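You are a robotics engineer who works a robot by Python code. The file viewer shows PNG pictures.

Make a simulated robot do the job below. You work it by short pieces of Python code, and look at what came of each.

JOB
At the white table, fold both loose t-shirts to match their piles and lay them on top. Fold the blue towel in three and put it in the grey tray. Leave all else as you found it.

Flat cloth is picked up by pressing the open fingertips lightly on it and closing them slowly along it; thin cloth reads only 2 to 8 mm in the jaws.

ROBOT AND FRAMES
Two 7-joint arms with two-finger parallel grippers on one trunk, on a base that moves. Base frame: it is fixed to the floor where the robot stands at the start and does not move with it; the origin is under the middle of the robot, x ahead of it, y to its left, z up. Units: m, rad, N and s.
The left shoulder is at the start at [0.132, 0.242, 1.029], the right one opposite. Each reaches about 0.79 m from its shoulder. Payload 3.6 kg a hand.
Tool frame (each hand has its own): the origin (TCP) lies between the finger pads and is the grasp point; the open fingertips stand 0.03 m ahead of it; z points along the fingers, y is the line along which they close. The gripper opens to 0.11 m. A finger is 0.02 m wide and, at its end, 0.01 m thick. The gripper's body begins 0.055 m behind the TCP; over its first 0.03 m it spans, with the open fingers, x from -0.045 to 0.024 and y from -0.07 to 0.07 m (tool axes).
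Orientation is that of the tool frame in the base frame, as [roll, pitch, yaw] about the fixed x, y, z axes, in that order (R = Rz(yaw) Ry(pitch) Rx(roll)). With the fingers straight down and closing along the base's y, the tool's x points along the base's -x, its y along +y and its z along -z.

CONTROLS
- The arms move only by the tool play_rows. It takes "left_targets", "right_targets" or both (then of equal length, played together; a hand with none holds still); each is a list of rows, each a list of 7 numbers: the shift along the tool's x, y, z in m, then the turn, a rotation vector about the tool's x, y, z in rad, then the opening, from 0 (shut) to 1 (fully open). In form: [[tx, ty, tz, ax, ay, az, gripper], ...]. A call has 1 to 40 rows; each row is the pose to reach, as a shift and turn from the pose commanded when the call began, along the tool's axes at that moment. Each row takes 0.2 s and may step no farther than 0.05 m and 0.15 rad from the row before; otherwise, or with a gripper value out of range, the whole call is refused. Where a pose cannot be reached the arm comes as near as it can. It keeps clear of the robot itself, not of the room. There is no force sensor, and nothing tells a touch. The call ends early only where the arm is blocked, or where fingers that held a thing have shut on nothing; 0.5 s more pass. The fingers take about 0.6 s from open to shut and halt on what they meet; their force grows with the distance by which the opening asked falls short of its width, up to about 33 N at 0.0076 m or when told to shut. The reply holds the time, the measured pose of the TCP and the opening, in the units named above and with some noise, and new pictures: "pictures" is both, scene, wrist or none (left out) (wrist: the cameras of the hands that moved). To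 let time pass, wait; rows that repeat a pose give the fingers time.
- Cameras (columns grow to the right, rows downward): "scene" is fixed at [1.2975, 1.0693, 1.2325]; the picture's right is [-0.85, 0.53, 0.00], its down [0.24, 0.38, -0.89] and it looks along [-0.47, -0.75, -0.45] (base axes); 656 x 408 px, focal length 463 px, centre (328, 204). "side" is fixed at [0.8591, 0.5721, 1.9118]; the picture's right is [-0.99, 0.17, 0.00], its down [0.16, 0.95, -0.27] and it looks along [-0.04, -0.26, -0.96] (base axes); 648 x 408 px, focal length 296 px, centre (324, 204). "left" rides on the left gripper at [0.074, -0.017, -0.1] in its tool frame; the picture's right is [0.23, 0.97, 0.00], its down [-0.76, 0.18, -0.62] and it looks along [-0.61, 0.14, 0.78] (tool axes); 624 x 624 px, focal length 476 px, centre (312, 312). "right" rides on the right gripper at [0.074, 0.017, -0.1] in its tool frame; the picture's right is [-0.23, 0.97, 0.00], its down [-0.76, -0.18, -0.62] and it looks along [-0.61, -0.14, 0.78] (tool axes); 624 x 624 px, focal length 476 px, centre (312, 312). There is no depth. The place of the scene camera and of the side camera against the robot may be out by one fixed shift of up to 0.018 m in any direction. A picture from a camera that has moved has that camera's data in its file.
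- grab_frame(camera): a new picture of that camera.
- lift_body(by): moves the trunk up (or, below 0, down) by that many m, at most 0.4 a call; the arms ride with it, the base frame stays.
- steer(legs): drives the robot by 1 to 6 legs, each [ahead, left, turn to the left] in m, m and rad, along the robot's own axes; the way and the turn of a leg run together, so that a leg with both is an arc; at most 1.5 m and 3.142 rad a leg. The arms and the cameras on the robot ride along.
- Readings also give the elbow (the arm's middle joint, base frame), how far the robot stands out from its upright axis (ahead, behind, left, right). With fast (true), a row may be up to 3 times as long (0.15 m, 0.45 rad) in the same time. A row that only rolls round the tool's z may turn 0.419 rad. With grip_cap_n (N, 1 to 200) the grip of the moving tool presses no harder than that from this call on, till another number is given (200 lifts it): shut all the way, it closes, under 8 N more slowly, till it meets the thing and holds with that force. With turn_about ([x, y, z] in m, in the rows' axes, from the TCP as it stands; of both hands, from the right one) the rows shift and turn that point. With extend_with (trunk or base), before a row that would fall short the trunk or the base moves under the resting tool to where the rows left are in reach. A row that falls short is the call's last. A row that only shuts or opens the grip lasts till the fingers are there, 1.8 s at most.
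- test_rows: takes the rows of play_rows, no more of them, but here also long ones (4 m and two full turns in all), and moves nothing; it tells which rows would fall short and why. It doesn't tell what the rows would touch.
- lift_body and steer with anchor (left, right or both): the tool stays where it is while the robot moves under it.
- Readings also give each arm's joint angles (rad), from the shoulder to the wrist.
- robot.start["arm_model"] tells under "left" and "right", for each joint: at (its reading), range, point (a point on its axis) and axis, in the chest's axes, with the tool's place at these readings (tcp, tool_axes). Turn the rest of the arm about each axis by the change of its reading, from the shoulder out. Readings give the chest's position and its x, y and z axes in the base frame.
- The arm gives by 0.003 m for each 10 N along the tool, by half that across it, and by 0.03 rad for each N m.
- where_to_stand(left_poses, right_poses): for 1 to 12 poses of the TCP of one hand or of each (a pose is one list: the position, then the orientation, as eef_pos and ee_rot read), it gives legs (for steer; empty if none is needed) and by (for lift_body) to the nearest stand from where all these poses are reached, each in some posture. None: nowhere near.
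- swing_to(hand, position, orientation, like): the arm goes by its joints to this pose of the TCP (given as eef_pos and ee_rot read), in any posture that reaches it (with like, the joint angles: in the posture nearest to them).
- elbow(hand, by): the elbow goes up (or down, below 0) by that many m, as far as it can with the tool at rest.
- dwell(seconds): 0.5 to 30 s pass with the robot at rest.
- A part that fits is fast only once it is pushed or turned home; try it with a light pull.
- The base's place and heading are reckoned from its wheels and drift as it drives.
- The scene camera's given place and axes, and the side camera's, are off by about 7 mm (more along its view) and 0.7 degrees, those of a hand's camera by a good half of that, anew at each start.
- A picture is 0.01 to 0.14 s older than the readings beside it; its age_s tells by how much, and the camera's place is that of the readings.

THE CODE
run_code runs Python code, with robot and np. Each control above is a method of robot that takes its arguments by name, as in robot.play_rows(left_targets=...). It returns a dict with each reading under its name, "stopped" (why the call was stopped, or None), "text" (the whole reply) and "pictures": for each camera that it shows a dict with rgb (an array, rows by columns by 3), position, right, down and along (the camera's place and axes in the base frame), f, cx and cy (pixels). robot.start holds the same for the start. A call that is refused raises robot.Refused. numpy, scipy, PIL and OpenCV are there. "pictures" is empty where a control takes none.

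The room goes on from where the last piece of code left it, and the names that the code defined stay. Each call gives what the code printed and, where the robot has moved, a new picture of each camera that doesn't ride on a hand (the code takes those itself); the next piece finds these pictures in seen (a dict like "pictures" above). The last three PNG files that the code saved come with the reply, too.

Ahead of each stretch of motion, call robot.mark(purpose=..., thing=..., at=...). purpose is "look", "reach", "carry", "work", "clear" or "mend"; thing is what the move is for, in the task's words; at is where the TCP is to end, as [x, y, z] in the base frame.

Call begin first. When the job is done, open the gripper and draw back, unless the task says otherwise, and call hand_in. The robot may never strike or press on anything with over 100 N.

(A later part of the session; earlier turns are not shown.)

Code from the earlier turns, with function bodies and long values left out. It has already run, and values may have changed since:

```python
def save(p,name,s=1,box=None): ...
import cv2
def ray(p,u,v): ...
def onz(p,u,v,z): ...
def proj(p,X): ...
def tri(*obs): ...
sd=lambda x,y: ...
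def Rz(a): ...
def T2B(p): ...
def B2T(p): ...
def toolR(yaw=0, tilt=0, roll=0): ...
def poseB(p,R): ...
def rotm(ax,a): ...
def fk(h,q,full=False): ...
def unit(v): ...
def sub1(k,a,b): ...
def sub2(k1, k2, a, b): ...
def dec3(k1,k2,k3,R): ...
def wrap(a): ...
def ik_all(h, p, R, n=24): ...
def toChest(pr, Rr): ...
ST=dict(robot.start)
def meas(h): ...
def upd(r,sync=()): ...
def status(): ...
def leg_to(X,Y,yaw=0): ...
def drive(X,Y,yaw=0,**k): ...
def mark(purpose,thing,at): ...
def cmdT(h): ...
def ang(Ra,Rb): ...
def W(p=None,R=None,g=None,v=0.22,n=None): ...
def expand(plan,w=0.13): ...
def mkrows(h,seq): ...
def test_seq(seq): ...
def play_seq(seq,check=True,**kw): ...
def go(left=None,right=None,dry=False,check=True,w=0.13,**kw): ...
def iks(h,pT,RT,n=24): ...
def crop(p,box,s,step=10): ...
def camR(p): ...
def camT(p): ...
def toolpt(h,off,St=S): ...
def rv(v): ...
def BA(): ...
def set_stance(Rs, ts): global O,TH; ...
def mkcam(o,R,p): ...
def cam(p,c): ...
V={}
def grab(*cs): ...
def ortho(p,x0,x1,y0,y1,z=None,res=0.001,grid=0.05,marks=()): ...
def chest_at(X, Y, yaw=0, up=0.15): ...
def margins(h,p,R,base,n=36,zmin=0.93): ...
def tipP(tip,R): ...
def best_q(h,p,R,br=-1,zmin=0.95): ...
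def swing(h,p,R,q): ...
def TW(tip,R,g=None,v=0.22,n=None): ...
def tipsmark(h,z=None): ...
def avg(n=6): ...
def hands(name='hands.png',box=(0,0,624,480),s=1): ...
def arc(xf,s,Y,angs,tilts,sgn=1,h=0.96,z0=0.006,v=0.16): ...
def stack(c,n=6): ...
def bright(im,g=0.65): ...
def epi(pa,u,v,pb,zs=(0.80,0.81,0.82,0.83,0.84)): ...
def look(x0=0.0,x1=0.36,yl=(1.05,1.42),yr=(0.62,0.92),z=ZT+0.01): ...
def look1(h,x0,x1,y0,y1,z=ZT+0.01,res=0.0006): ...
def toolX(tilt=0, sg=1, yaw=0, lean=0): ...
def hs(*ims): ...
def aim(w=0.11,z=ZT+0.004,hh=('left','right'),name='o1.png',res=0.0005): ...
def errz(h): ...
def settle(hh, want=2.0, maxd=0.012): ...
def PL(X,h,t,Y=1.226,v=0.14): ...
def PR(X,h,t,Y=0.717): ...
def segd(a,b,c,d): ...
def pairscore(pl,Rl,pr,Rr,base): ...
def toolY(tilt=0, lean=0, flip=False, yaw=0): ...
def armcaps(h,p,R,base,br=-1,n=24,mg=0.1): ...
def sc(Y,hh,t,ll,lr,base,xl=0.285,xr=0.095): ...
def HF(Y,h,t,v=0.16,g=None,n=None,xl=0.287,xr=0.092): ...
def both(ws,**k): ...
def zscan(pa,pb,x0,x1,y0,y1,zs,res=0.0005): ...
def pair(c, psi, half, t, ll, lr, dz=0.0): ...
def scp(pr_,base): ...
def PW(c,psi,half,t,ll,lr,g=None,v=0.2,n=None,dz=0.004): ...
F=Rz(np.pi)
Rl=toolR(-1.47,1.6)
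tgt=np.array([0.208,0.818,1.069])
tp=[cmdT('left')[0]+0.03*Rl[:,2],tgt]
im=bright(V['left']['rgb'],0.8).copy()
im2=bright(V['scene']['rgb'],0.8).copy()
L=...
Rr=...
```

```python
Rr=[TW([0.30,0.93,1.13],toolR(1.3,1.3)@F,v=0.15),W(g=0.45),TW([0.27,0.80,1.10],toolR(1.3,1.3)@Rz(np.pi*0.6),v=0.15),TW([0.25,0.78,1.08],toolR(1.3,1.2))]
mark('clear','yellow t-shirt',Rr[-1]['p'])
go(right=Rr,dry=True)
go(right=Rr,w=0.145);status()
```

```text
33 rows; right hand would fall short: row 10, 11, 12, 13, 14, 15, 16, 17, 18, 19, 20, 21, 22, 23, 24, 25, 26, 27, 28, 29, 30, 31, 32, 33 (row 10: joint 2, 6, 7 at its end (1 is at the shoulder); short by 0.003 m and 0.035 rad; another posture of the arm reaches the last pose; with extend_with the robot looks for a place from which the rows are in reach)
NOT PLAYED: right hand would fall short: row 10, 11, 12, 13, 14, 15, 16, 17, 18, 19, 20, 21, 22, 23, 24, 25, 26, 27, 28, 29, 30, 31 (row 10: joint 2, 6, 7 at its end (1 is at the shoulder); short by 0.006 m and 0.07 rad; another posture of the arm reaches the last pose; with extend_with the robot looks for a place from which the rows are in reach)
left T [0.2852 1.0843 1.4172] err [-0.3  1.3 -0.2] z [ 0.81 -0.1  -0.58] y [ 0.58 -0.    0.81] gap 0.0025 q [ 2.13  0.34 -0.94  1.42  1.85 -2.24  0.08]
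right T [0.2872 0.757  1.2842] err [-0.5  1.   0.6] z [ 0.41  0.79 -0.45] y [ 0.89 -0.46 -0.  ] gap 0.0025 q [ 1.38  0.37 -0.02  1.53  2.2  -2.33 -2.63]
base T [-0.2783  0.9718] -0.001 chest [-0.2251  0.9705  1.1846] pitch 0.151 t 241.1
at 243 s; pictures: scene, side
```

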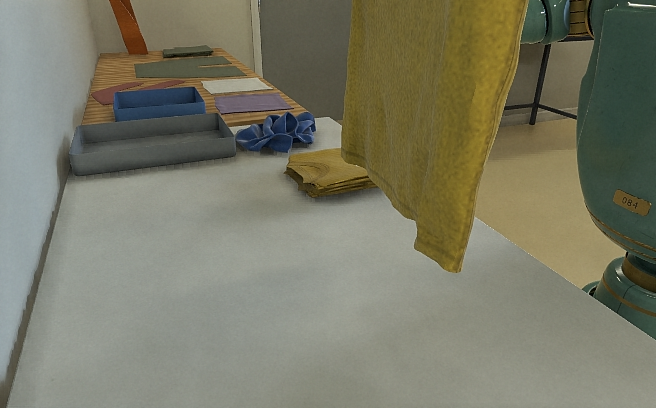

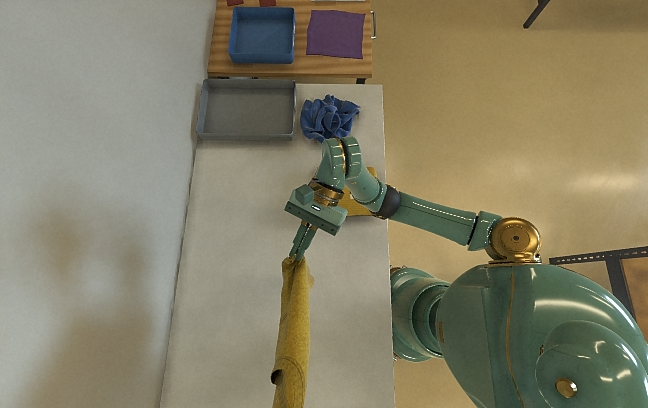

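```python
Rr=[TW([0.30,0.93,1.13],toolR(1.15,1.25)@Rz(np.pi*1.2),v=0.15),W(g=0.45),TW([0.27,0.82,1.10],toolR(1.2,1.25)@Rz(np.pi*1.55),v=0.15),TW([0.24,0.78,1.08],toolR(1.2,1.1))]
go(right=Rr,w=0.145);status()
```

```text
left T [0.2852 1.0843 1.417 ] err [-0.3  1.3 -0.4] z [ 0.81 -0.1  -0.58] y [ 0.58 -0.    0.81] gap 0.0025 q [ 2.13  0.34 -0.94  1.42  1.85 -2.24  0.08]
right T [0.2301 0.7557 1.0939] err [-0.2  0.6  0.3] z [ 0.32  0.83 -0.45] y [-0.93  0.36  0.  ] gap 0.05 q [ 0.74  0.68 -0.1   1.9   2.15 -1.72 -0.03]
base T [-0.2783  0.9718] -0.001 chest [-0.2251  0.9705  1.1848] pitch 0.15 t 249.2
at 250 s; pictures: scene, side
```

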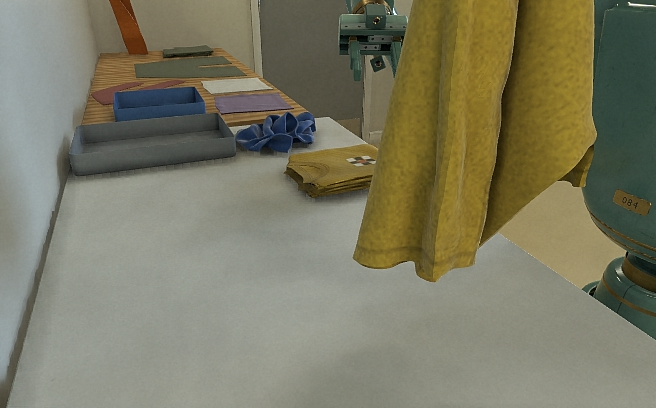

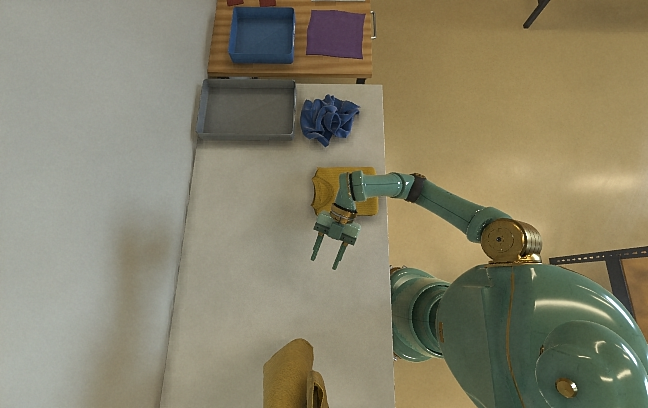

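```python
grab('left','right','scene','side')
save(crop(dict(rgb=bright(V['right']['rgb'],0.8)),(0,0,624,470),1.8,20),'r.png')
save(hs(crop(dict(rgb=bright(V['scene']['rgb'],0.8)),(340,0,600,380),2.5),crop(dict(rgb=bright(V['left']['rgb'],0.8)),(0,0,624,470),1.2,20)),'a.png')
```

```text
at 251 s; pictures: r.png, a.png
```

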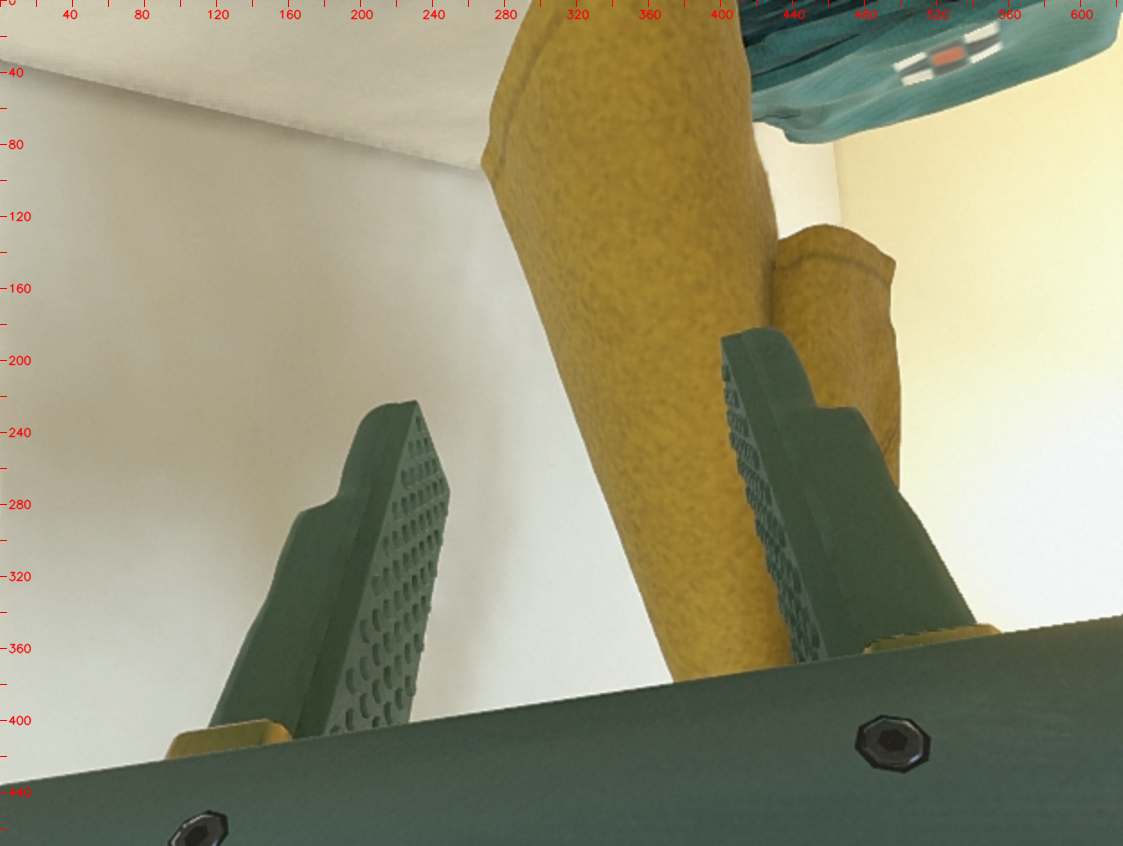

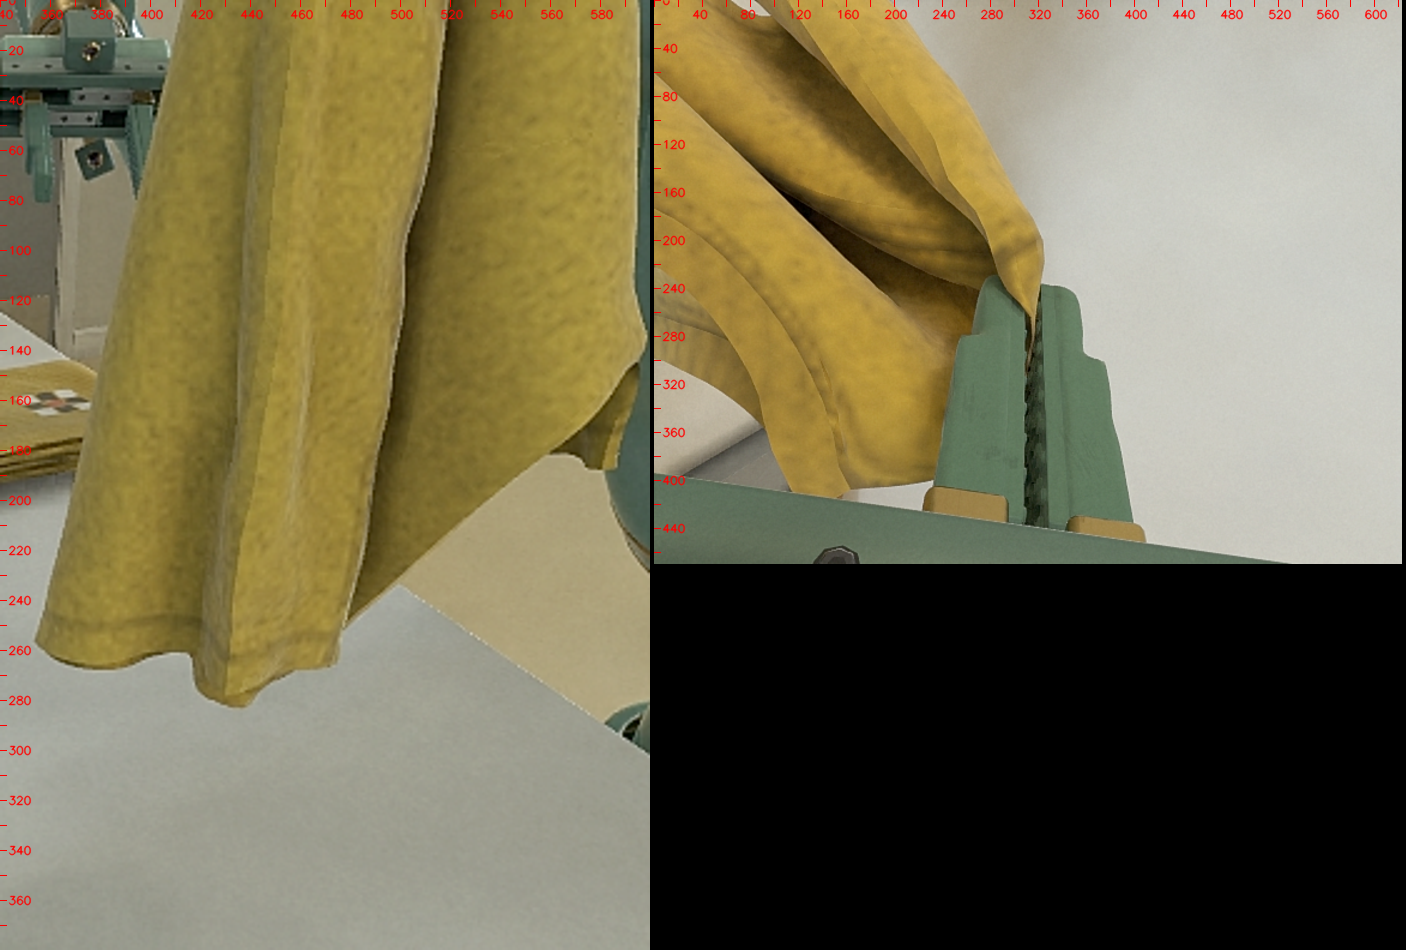

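```python
Rr_=toolR(1.15,1.25)
mark('reach','yellow t-shirt',tipP([0.14,0.86,1.14],Rr_))
go(right=[TW([0.14,0.86,1.14],Rr_,0.8,v=0.15)]);status()
grab('left','right','scene','side')
save(hs(crop(dict(rgb=bright(V['right']['rgb'],0.8)),(60,0,564,440),2,20),crop(dict(rgb=bright(V['side']['rgb'],0.8)),(250,320,350,408),6)),'r.png')
```

```text
left T [0.2848 1.0843 1.4171] err [-0.7  1.4 -0.3] z [ 0.81 -0.1  -0.58] y [ 0.58 -0.    0.81] gap 0.0025 q [ 2.13  0.34 -0.94  1.42  1.85 -2.24  0.08]
right T [0.1277 0.8344 1.1499] err [-0.6  0.5  0.4] z [ 0.39  0.87 -0.32] y [-0.91  0.41 -0.  ] gap 0.088 q [ 0.65  0.64 -0.06  2.42  1.94 -1.54  0.37]
base T [-0.2783  0.9718] -0.001 chest [-0.2256  0.9704  1.1847] pitch 0.15 t 252.6
at 254 s; pictures: scene, side, r.png
```

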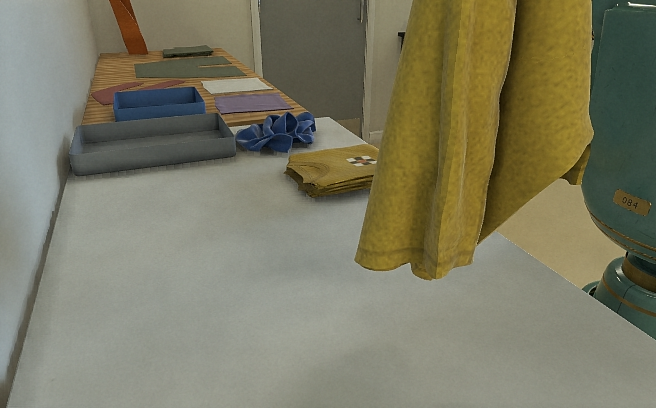

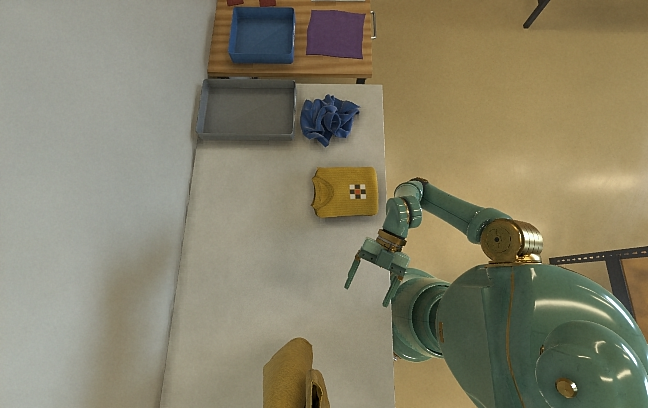

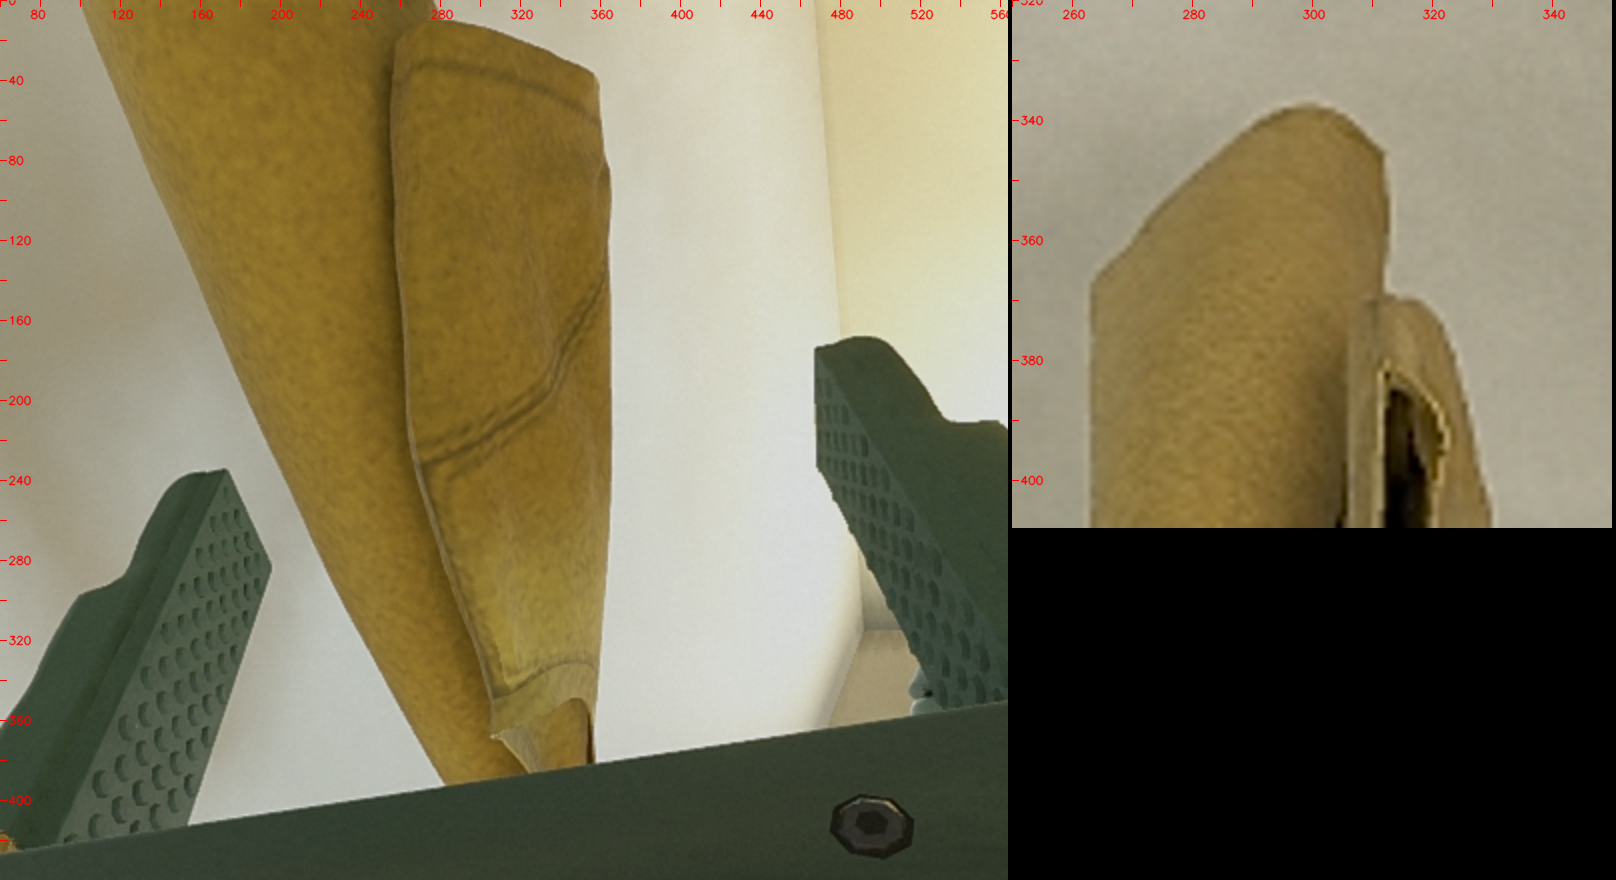

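```python
grab('left','right','scene','side')
print('collar',tri((V['right'],306,368),(V['side'],312,382)))
print('shoulder',tri((V['right'],267,232),(V['side'],309,370)))
for z in(1.10,1.12,1.14,1.16,1.18): 
    X=onz(V['side'],309,370,z);print(z,X,proj(V['right'],X))
print('body',[ (onz(V['side'],312,347,z).round(3),onz(V['side'],298,338,z).round(3)) for z in (0.9,)])
save(hs(crop(dict(rgb=bright(V['right']['rgb'],0.7)),(200,150,400,400),3.2,10),crop(dict(rgb=bright(stack('side',4)['rgb'],0.8)),(290,355,340,408),15,5)),'r.png')
```

```text
collar (array([0.258 , 1.0015, 1.2729]), [0.0007, 0.0007])
shoulder (array([0.2687, 1.0082, 1.1673]), [0.0012, 0.0012])
1.1 [0.2729 1.0242 1.1   ] [249.7422 132.5608]
1.12 [0.2719 1.0192 1.12  ] [253.9374 162.7754]
1.14 [0.271  1.0142 1.14  ] [258.0769 192.5888]
1.16 [0.27   1.0093 1.16  ] [262.1619 222.009 ]
1.18 [0.2691 1.0043 1.18  ] [266.1933 251.0438]
body [(array([0.275, 1.011, 0.9  ]), array([0.319, 0.986, 0.9  ]))]
noise 2.12
at 254 s; pictures: r.png
```

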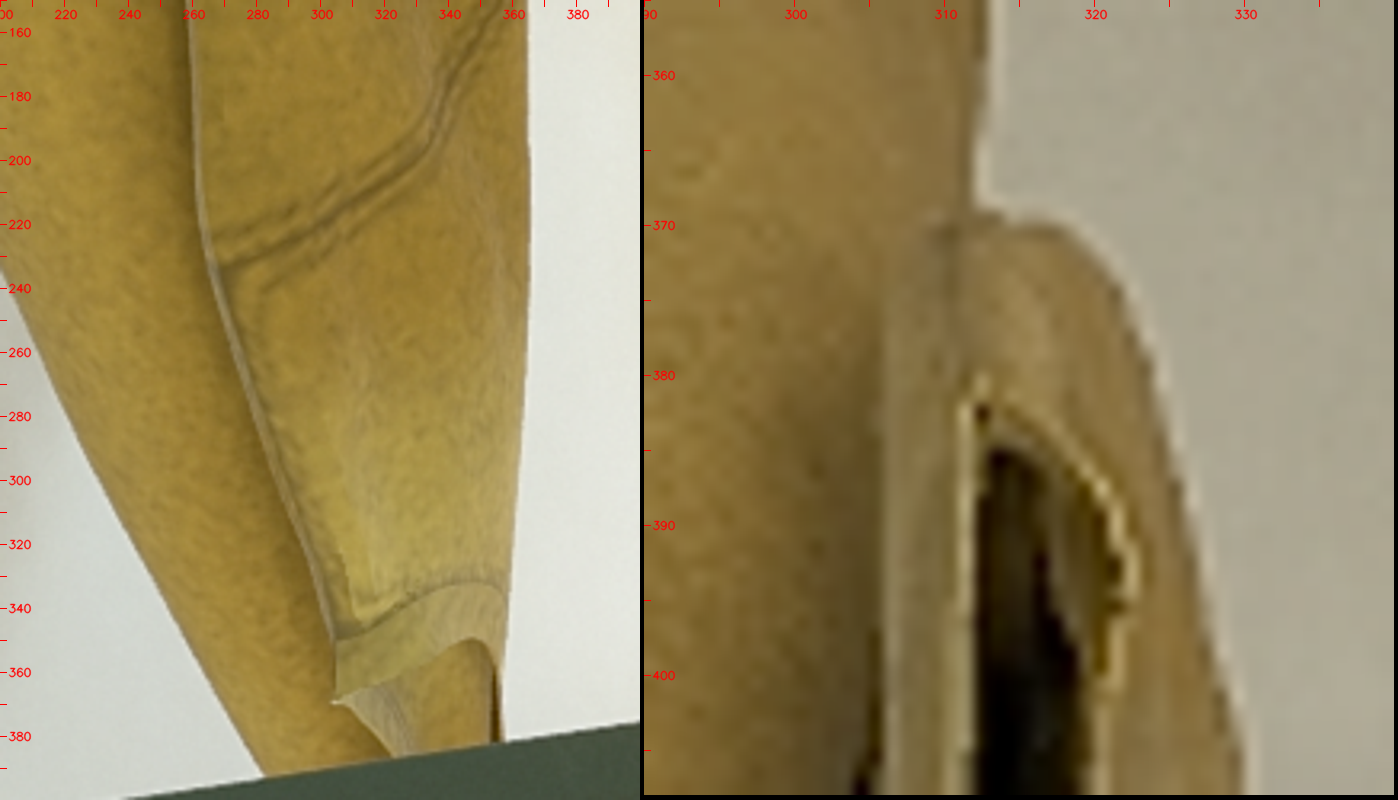

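```python
L=[TW([0.26,1.04,1.40],toolX(0.95,-1,-1.4,0.1),v=0.1)]
Rr=[TW([0.125,0.89,1.16],toolR(1.25,1.35),0.6)]
mark('work','yellow t-shirt',L[-1]['p'])
go(left=L,right=Rr,w=0.1);status()
```

```text
left T [0.2581 1.0659 1.4182] err [-0.4  1.5  0.8] z [ 0.04 -0.82 -0.58] y [ 0.1  -0.57  0.82] gap 0.0025 q [ 2.01  0.22 -0.49  0.84  2.62 -2.39 -1.14]
right T [0.1152 0.8627 1.1667] err [-0.5  0.5  0.1] z [ 0.31  0.92 -0.22] y [-0.95  0.32  0.  ] gap 0.066 q [ 0.68  0.56 -0.1   2.42  1.94 -1.48  0.32]
base T [-0.2783  0.9718] -0.001 chest [-0.2255  0.9703  1.1852] pitch 0.15 t 257.3
at 258 s; pictures: scene, side
```

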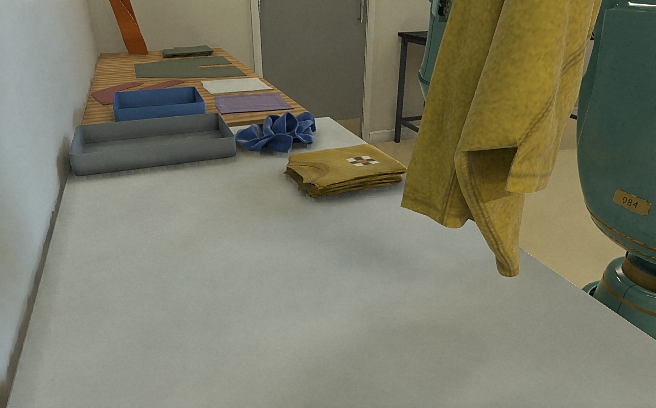

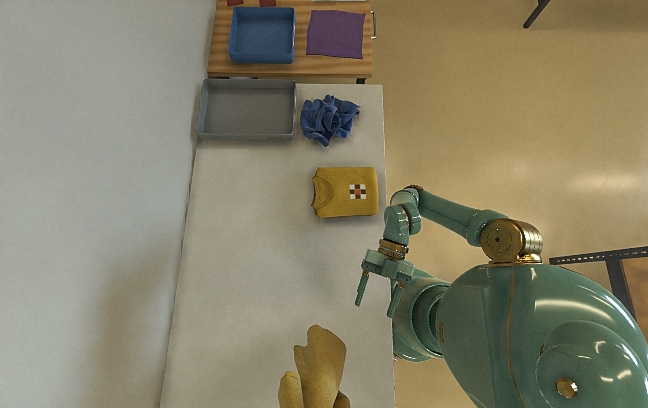

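```python
grab('left','right','scene','side')
save(hs(crop(dict(rgb=bright(V['right']['rgb'],0.8)),(100,0,520,420),2,20),crop(dict(rgb=bright(V['side']['rgb'],0.8)),(270,320,380,408),6)),'r.png')
save(crop(dict(rgb=bright(V['scene']['rgb'],0.8)),(400,0,656,300),2.5),'a.png')
```

```text
at 260 s; pictures: r.png, a.png
```

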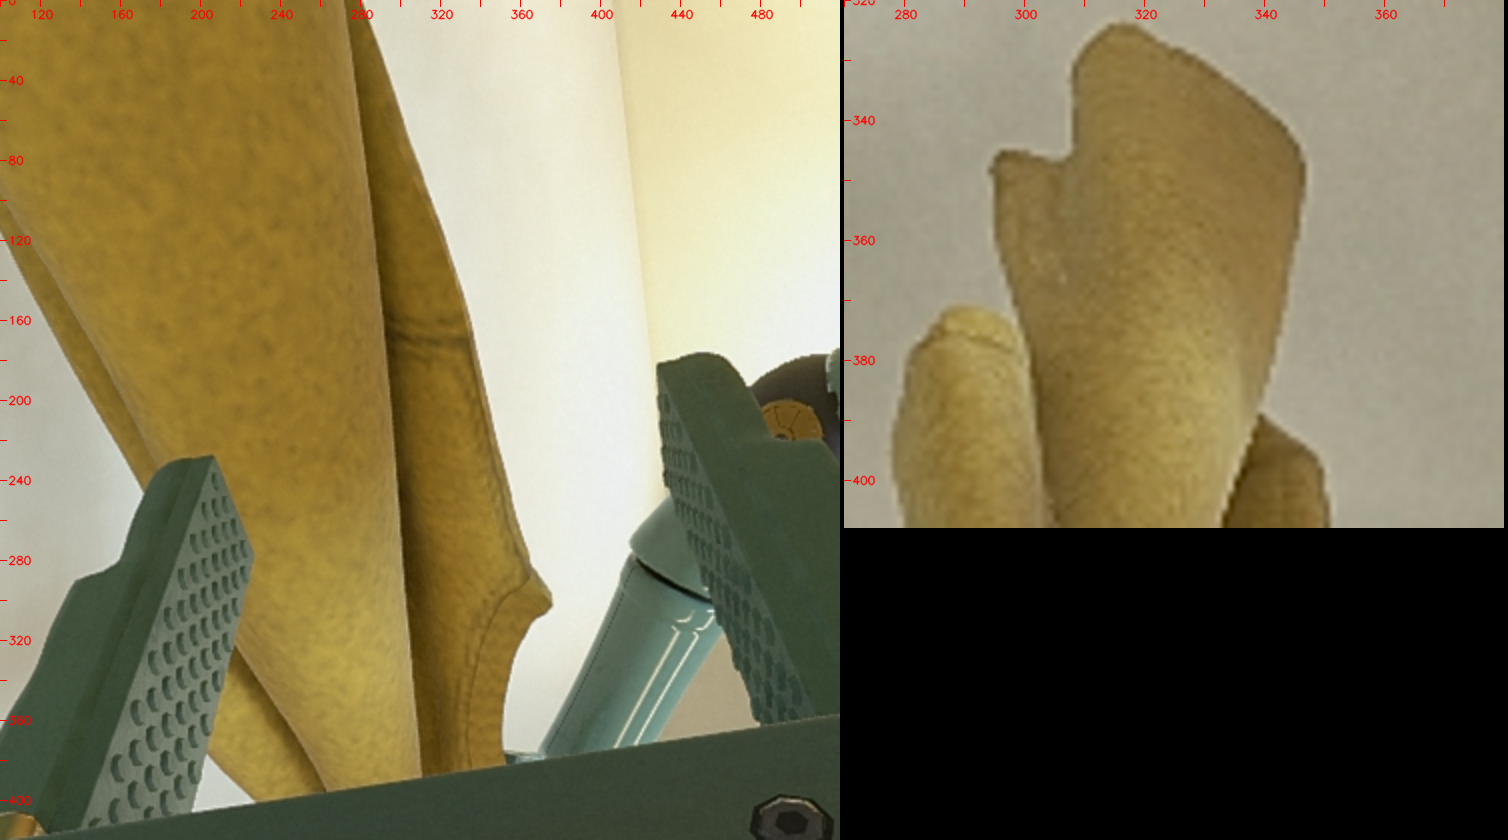

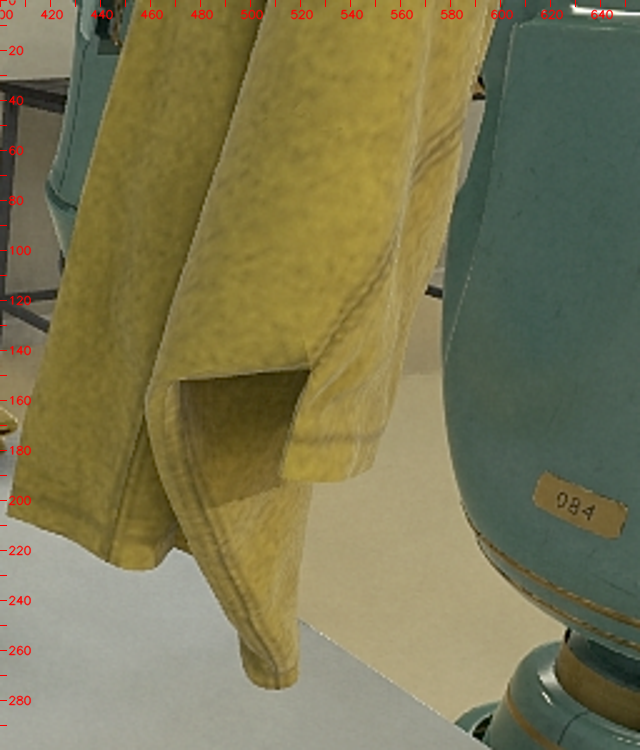

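```python
import inspect
status()
```

```text
left T [0.2581 1.0659 1.4182] err [-0.4  1.5  0.8] z [ 0.04 -0.82 -0.58] y [ 0.1  -0.57  0.82] gap 0.0025 q [ 2.01  0.22 -0.49  0.84  2.62 -2.39 -1.14]
right T [0.1152 0.8627 1.1667] err [-0.5  0.5  0.1] z [ 0.31  0.92 -0.22] y [-0.95  0.32  0.  ] gap 0.066 q [ 0.68  0.56 -0.1   2.42  1.94 -1.48  0.32]
base T [-0.2783  0.9718] -0.001 chest [-0.2255  0.9703  1.1852] pitch 0.15 t 257.3
at 260 s; pictures: none, as the robot has not moved
```

```python
for c in ['scene','side','left','right']: stack(c,4)
save(V['right'],'r.png',1.5)
im=np.concatenate([V['scene']['rgb'],V['side']['rgb']],1);save(im,'ss.png',1.3)
save(V['left'],'l.png',1.2)
print(V['right']['position'],V['right']['along'])
```

```text
noise 1.91
noise 2.12
noise 2.87
noise 9.71
[0.0668 0.7596 1.1193] [0.4174 0.8049 0.4216]
at 260 s; pictures: r.png, ss.png, l.png
```

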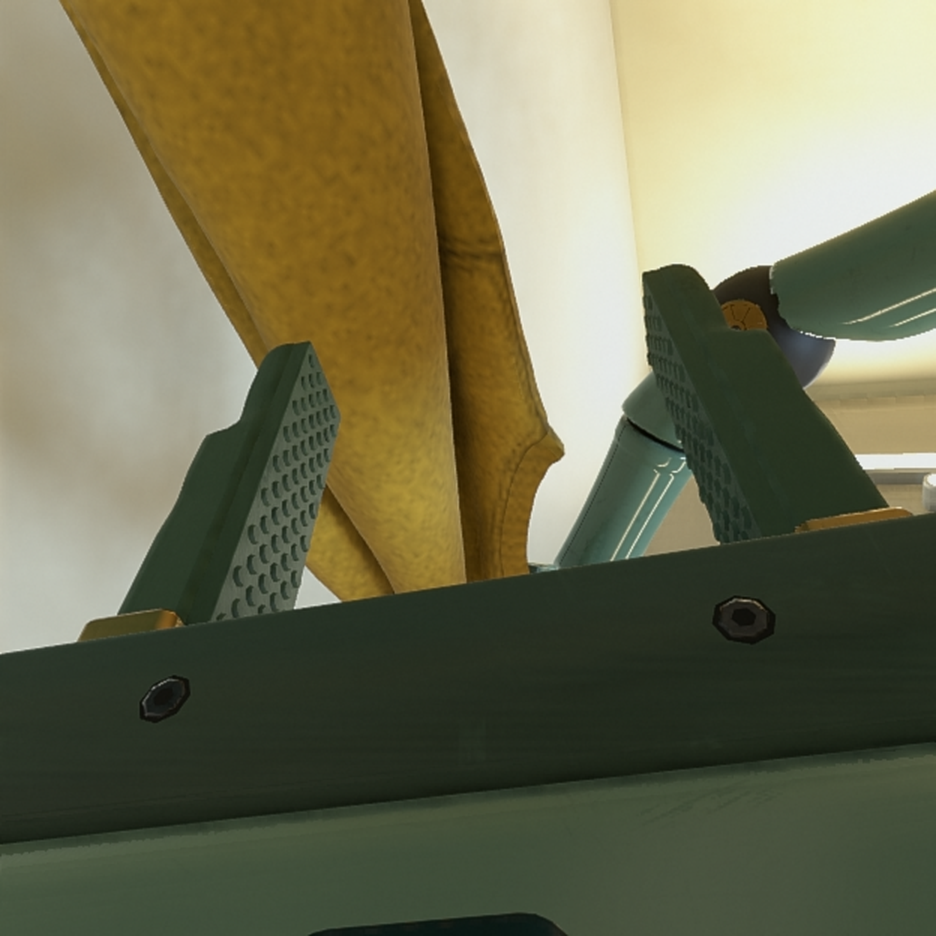

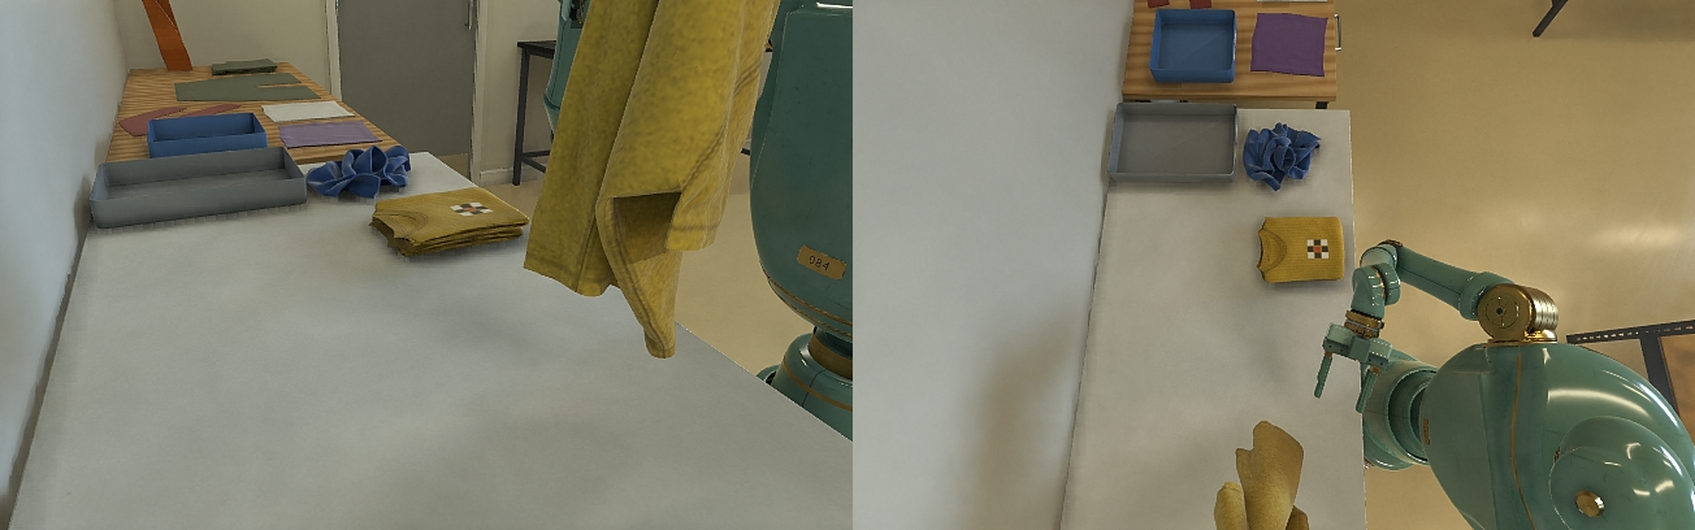

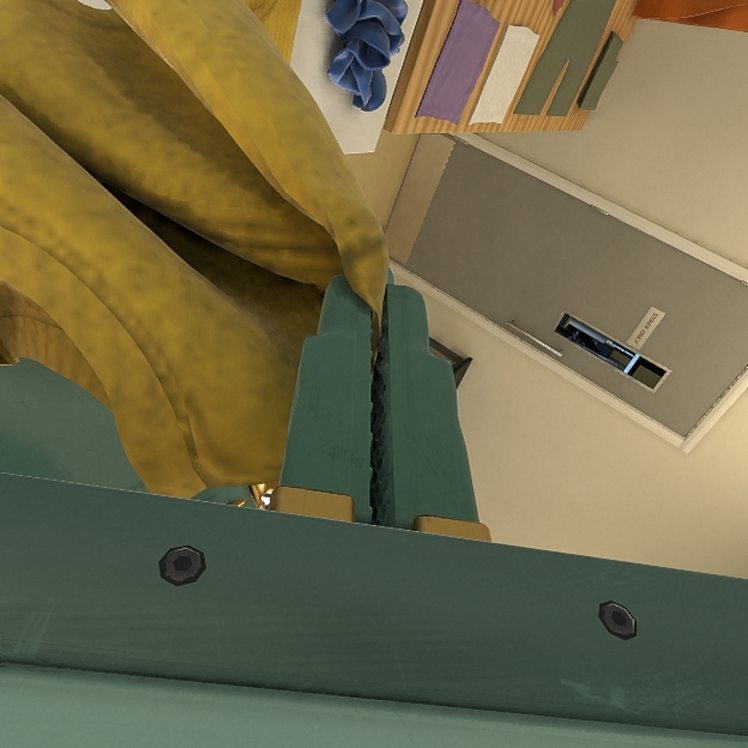

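```python
a=crop(dict(rgb=bright(V['scene']['rgb'])),(480,0,620,200),4.5)
b=crop(dict(rgb=bright(V['side']['rgb'])),(270,300,380,408),7)
save(a,'a.png');save(b,'b.png')
c=crop(dict(rgb=bright(V['right']['rgb'])),(220,0,420,410),2.4);save(c,'c.png')
print(tri((V['right'],333,170),(V['scene'],585,50)))
for z in (1.14,1.15,1.16,1.17,1.18,1.19):
    p=onz(V['right'],333,170,z);print(z,p.round(3),proj(V['scene'],p).round(),proj(V['side'],p).round())
for z in (1.24,1.26,1.28,1.30):
    p=onz(V['right'],364,288,z);print(z,p.round(3),proj(V['scene'],p).round(),proj(V['side'],p).round(),proj(V['left'],p).round())
```

```text
(array([0.1856, 1.0691, 1.1657]), [0.0078, 0.0078])
1.14 [0.112 0.877 1.14 ] [502.  42.] [377. 308.]
1.15 [0.134 0.934 1.15 ] [521.  40.] [369. 334.]
1.16 [0.156 0.992 1.16 ] [545.  37.] [360. 362.]
1.17 [0.178 1.049 1.17 ] [575.  34.] [351. 392.]
1.18 [0.2   1.106 1.18 ] [614.  29.] [341. 425.]
1.19 [0.222 1.163 1.19 ] [667.  23.] [330. 461.]
1.24 [0.162 1.021 1.24 ] [581. -47.] [362. 389.] [ 53. 249.]
1.26 [0.178 1.064 1.26 ] [615. -76.] [355. 419.] [ -9. 264.]
1.28 [0.194 1.107 1.28 ] [ 659. -114.] [348. 452.] [-105.  287.]
1.3 [0.21  1.151 1.3  ] [ 719. -164.] [339. 490.] [-275.  328.]
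at 260 s; pictures: a.png, b.png, c.png
```

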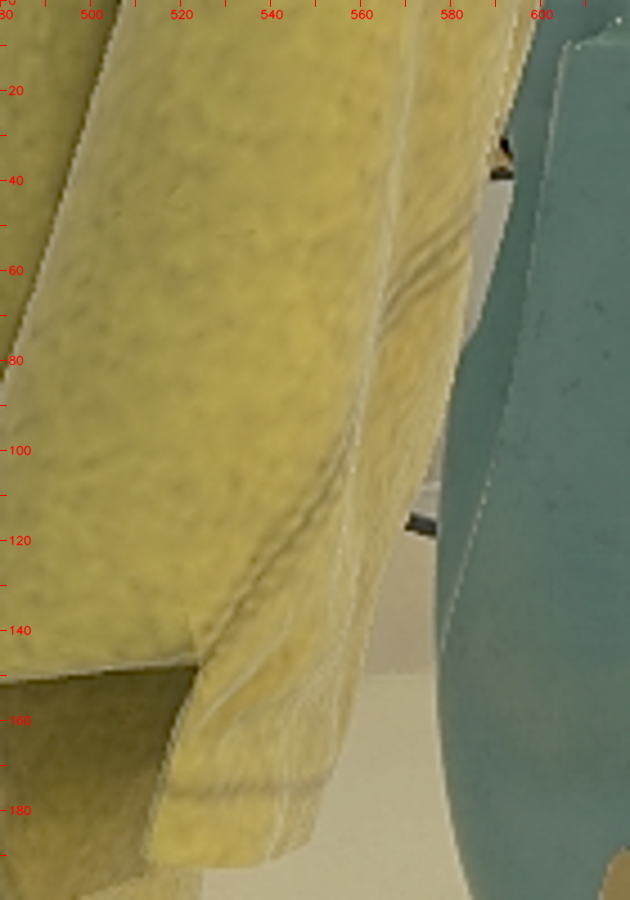

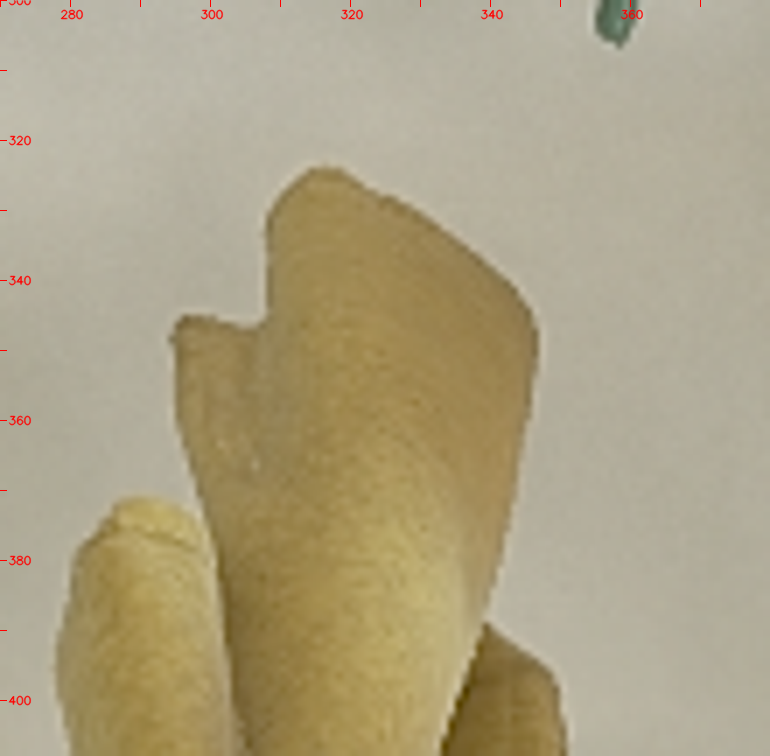

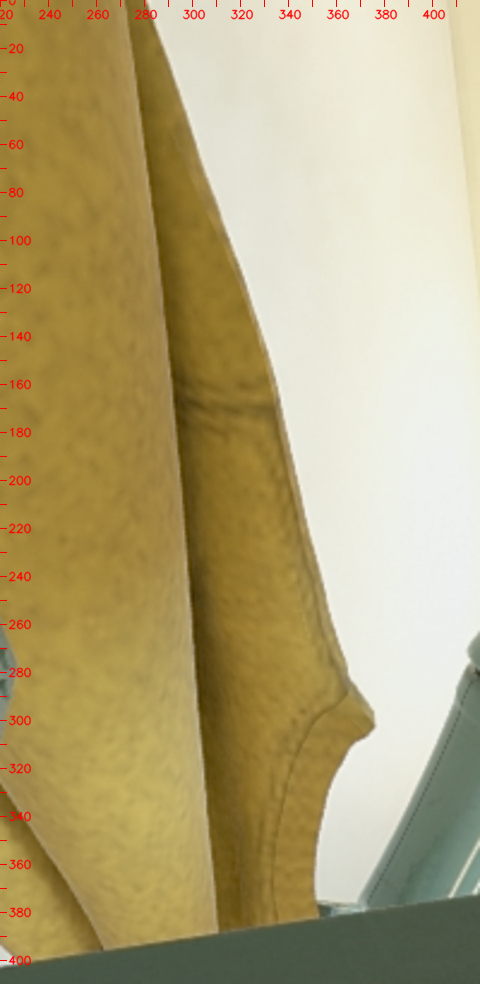

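```python
def plane(c,a,b):
    o,d1=ray(V[c],*a);_,d2=ray(V[c],*b);n=np.cross(d1,d2);return n/np.linalg.norm(n)
n1=plane('right',(333,170),(293,164));n2=plane('scene',(585,49),(565,71))
d=np.cross(n1,n2);d/=np.linalg.norm(d);print('armhole dir',d)
n1=plane('right',(335,170),(364,286));n2=plane('scene',(586,48),(596,0));n3=plane('side',(348,396),(351,408))
for a,b in((n1,n2),(n1,n3),(n2,n3)):
    d=np.cross(a,b);print('seam',(d/np.linalg.norm(d)).round(2))
print(V['scene']['position'],V['side']['position'],V['left']['position'])
print(tri((V['right'],333,170),(V['scene'],585,49),(V['side'],348,396)))
# fold in front
for uv in [(292,165),(297,230),(303,300)]:
    print(uv,[(onz(V['right'],*uv,z).round(3).tolist()) for z in (1.15,1.17,1.2,1.23,1.26)])
print([ (z,onz(V['side'],340,385,z).round(3).tolist(),onz(V['side'],347,350,z).round(3).tolist()) for z in (0.95,1.0,1.1,1.17,1.2)])
save(bright(V['left']['rgb']),'l.png',1.4)
```

```text
armhole dir [-0.8386 -0.537   0.0918]
seam [-0.1  -0.12  0.99]
seam [-0.03  0.06  1.  ]
seam [ 0.01  0.04 -1.  ]
[0.5791 1.3972 1.2187] [0.2354 0.8271 1.8915] [0.3318 1.1636 1.4566]
(array([0.1819, 1.0607, 1.1644]), [0.0076, 0.0081, 0.0038])
(292, 165) [[0.164, 0.964, 1.15], [0.228, 1.097, 1.17], [0.324, 1.296, 1.2], [0.419, 1.496, 1.23], [0.515, 1.695, 1.26]]
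(297, 230) [[0.118, 0.862, 1.15], [0.152, 0.928, 1.17], [0.202, 1.028, 1.2], [0.253, 1.128, 1.23], [0.303, 1.227, 1.26]]
(303, 300) [[0.1, 0.822, 1.15], [0.122, 0.863, 1.17], [0.155, 0.925, 1.2], [0.188, 0.986, 1.23], [0.221, 1.048, 1.26]]
[(0.95, [0.192, 1.098, 0.95], [0.171, 1.008, 0.95]), (1.0, [0.194, 1.084, 1.0], [0.174, 0.998, 1.0]), (1.1, [0.199, 1.055, 1.1], [0.181, 0.979, 1.1]), (1.17, [0.202, 1.035, 1.17], [0.186, 0.966, 1.17]), (1.2, [0.203, 1.026, 1.2], [0.188, 0.96, 1.2])]
at 260 s; pictures: l.png
```

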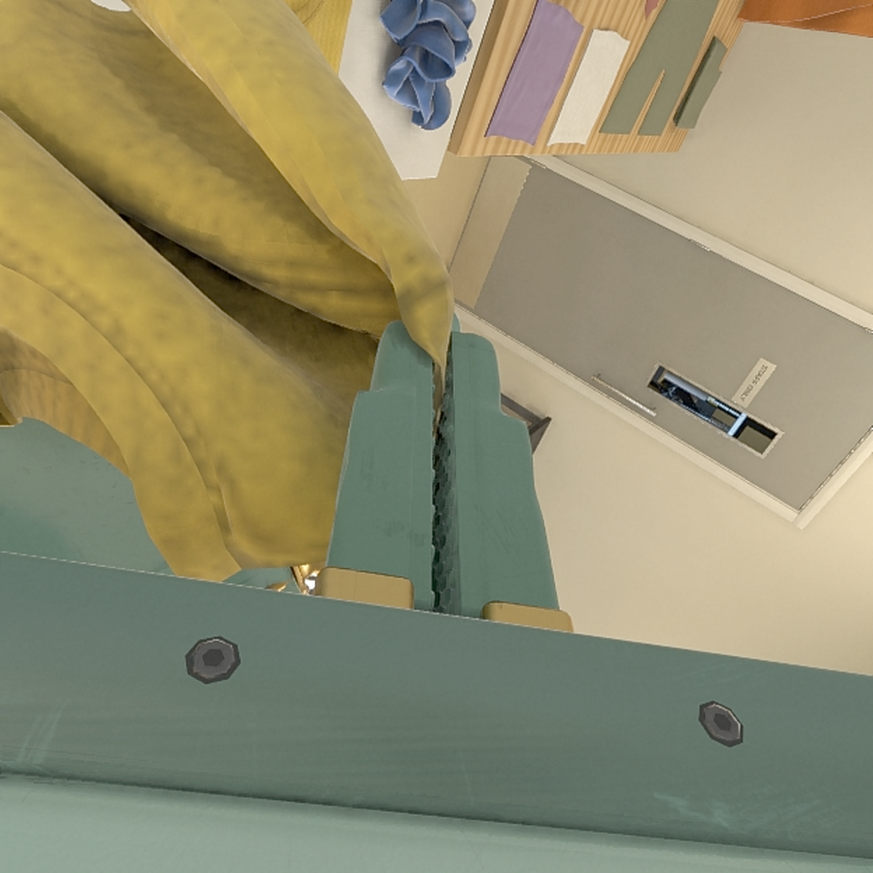

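```python
Rg=toolR(0.78,1.35)
E=np.array([0.182,1.062,1.192])
pre=E-0.04*Rg[:,2]
print(pre)
go(right=[TW(pre,Rg,0.42,v=0.15)],dry=True)
go(right=[TW(pre,Rg,0.42,v=0.15),TW(pre+0.065*Rg[:,2],Rg,0.42,v=0.15)],dry=True)
```

```text
[0.1543 1.0346 1.2008]
6 rows; every row is in reach
9 rows; every row is in reach
at 260 s; pictures: scene, side
```

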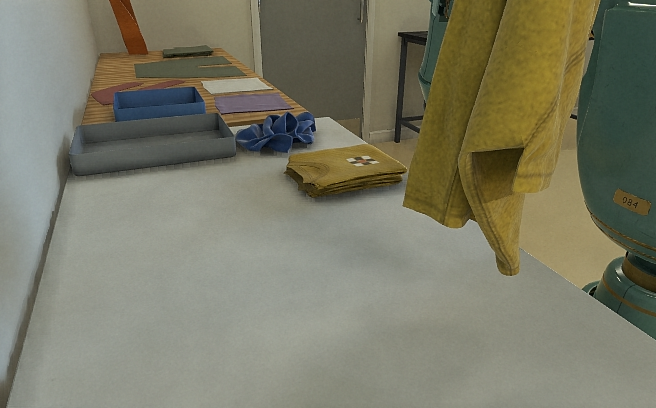

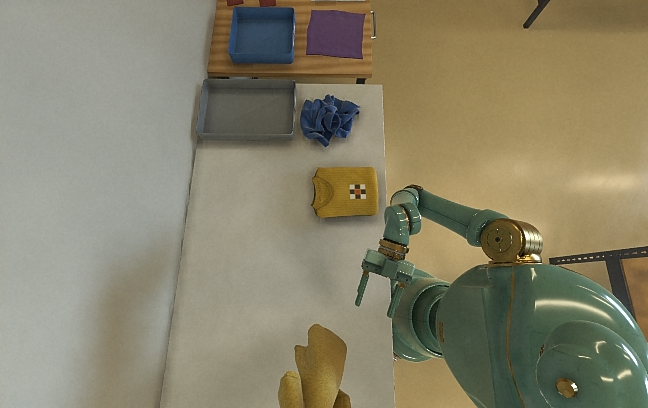

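```python
mark('reach','yellow t-shirt',E)
Vold=dict(V)
go(right=[TW(pre,Rg,0.42,v=0.15)])
status()
stack('right',4);grab('side','scene')
save(bright(V['right']['rgb']),'r.png',1.5)
print(proj(V['right'],[[0.182,1.062,1.165],[0.182,1.062,1.192],pre,pre+0.04*Rg[:,2]]).round())
```

```text
left T [0.2582 1.0661 1.4181] err [-0.3  1.7  0.7] z [ 0.04 -0.82 -0.58] y [ 0.1  -0.57  0.82] gap 0.0025 q [ 2.02  0.22 -0.49  0.84  2.62 -2.39 -1.14]
right T [0.1327 1.015  1.2073] err [-0.5  1.2 -0. ] z [ 0.7   0.68 -0.22] y [-0.7   0.71 -0.  ] gap 0.046 q [ 1.08  0.06 -0.74  2.42  1.02 -1.96  1.23]
base T [-0.2783  0.9718] -0.001 chest [-0.2254  0.9706  1.1844] pitch 0.151 t 262.0
noise 6.12
[[303. 103.]
 [319. 180.]
 [319. 233.]
 [319. 180.]]
at 263 s; pictures: scene, side, r.png
```

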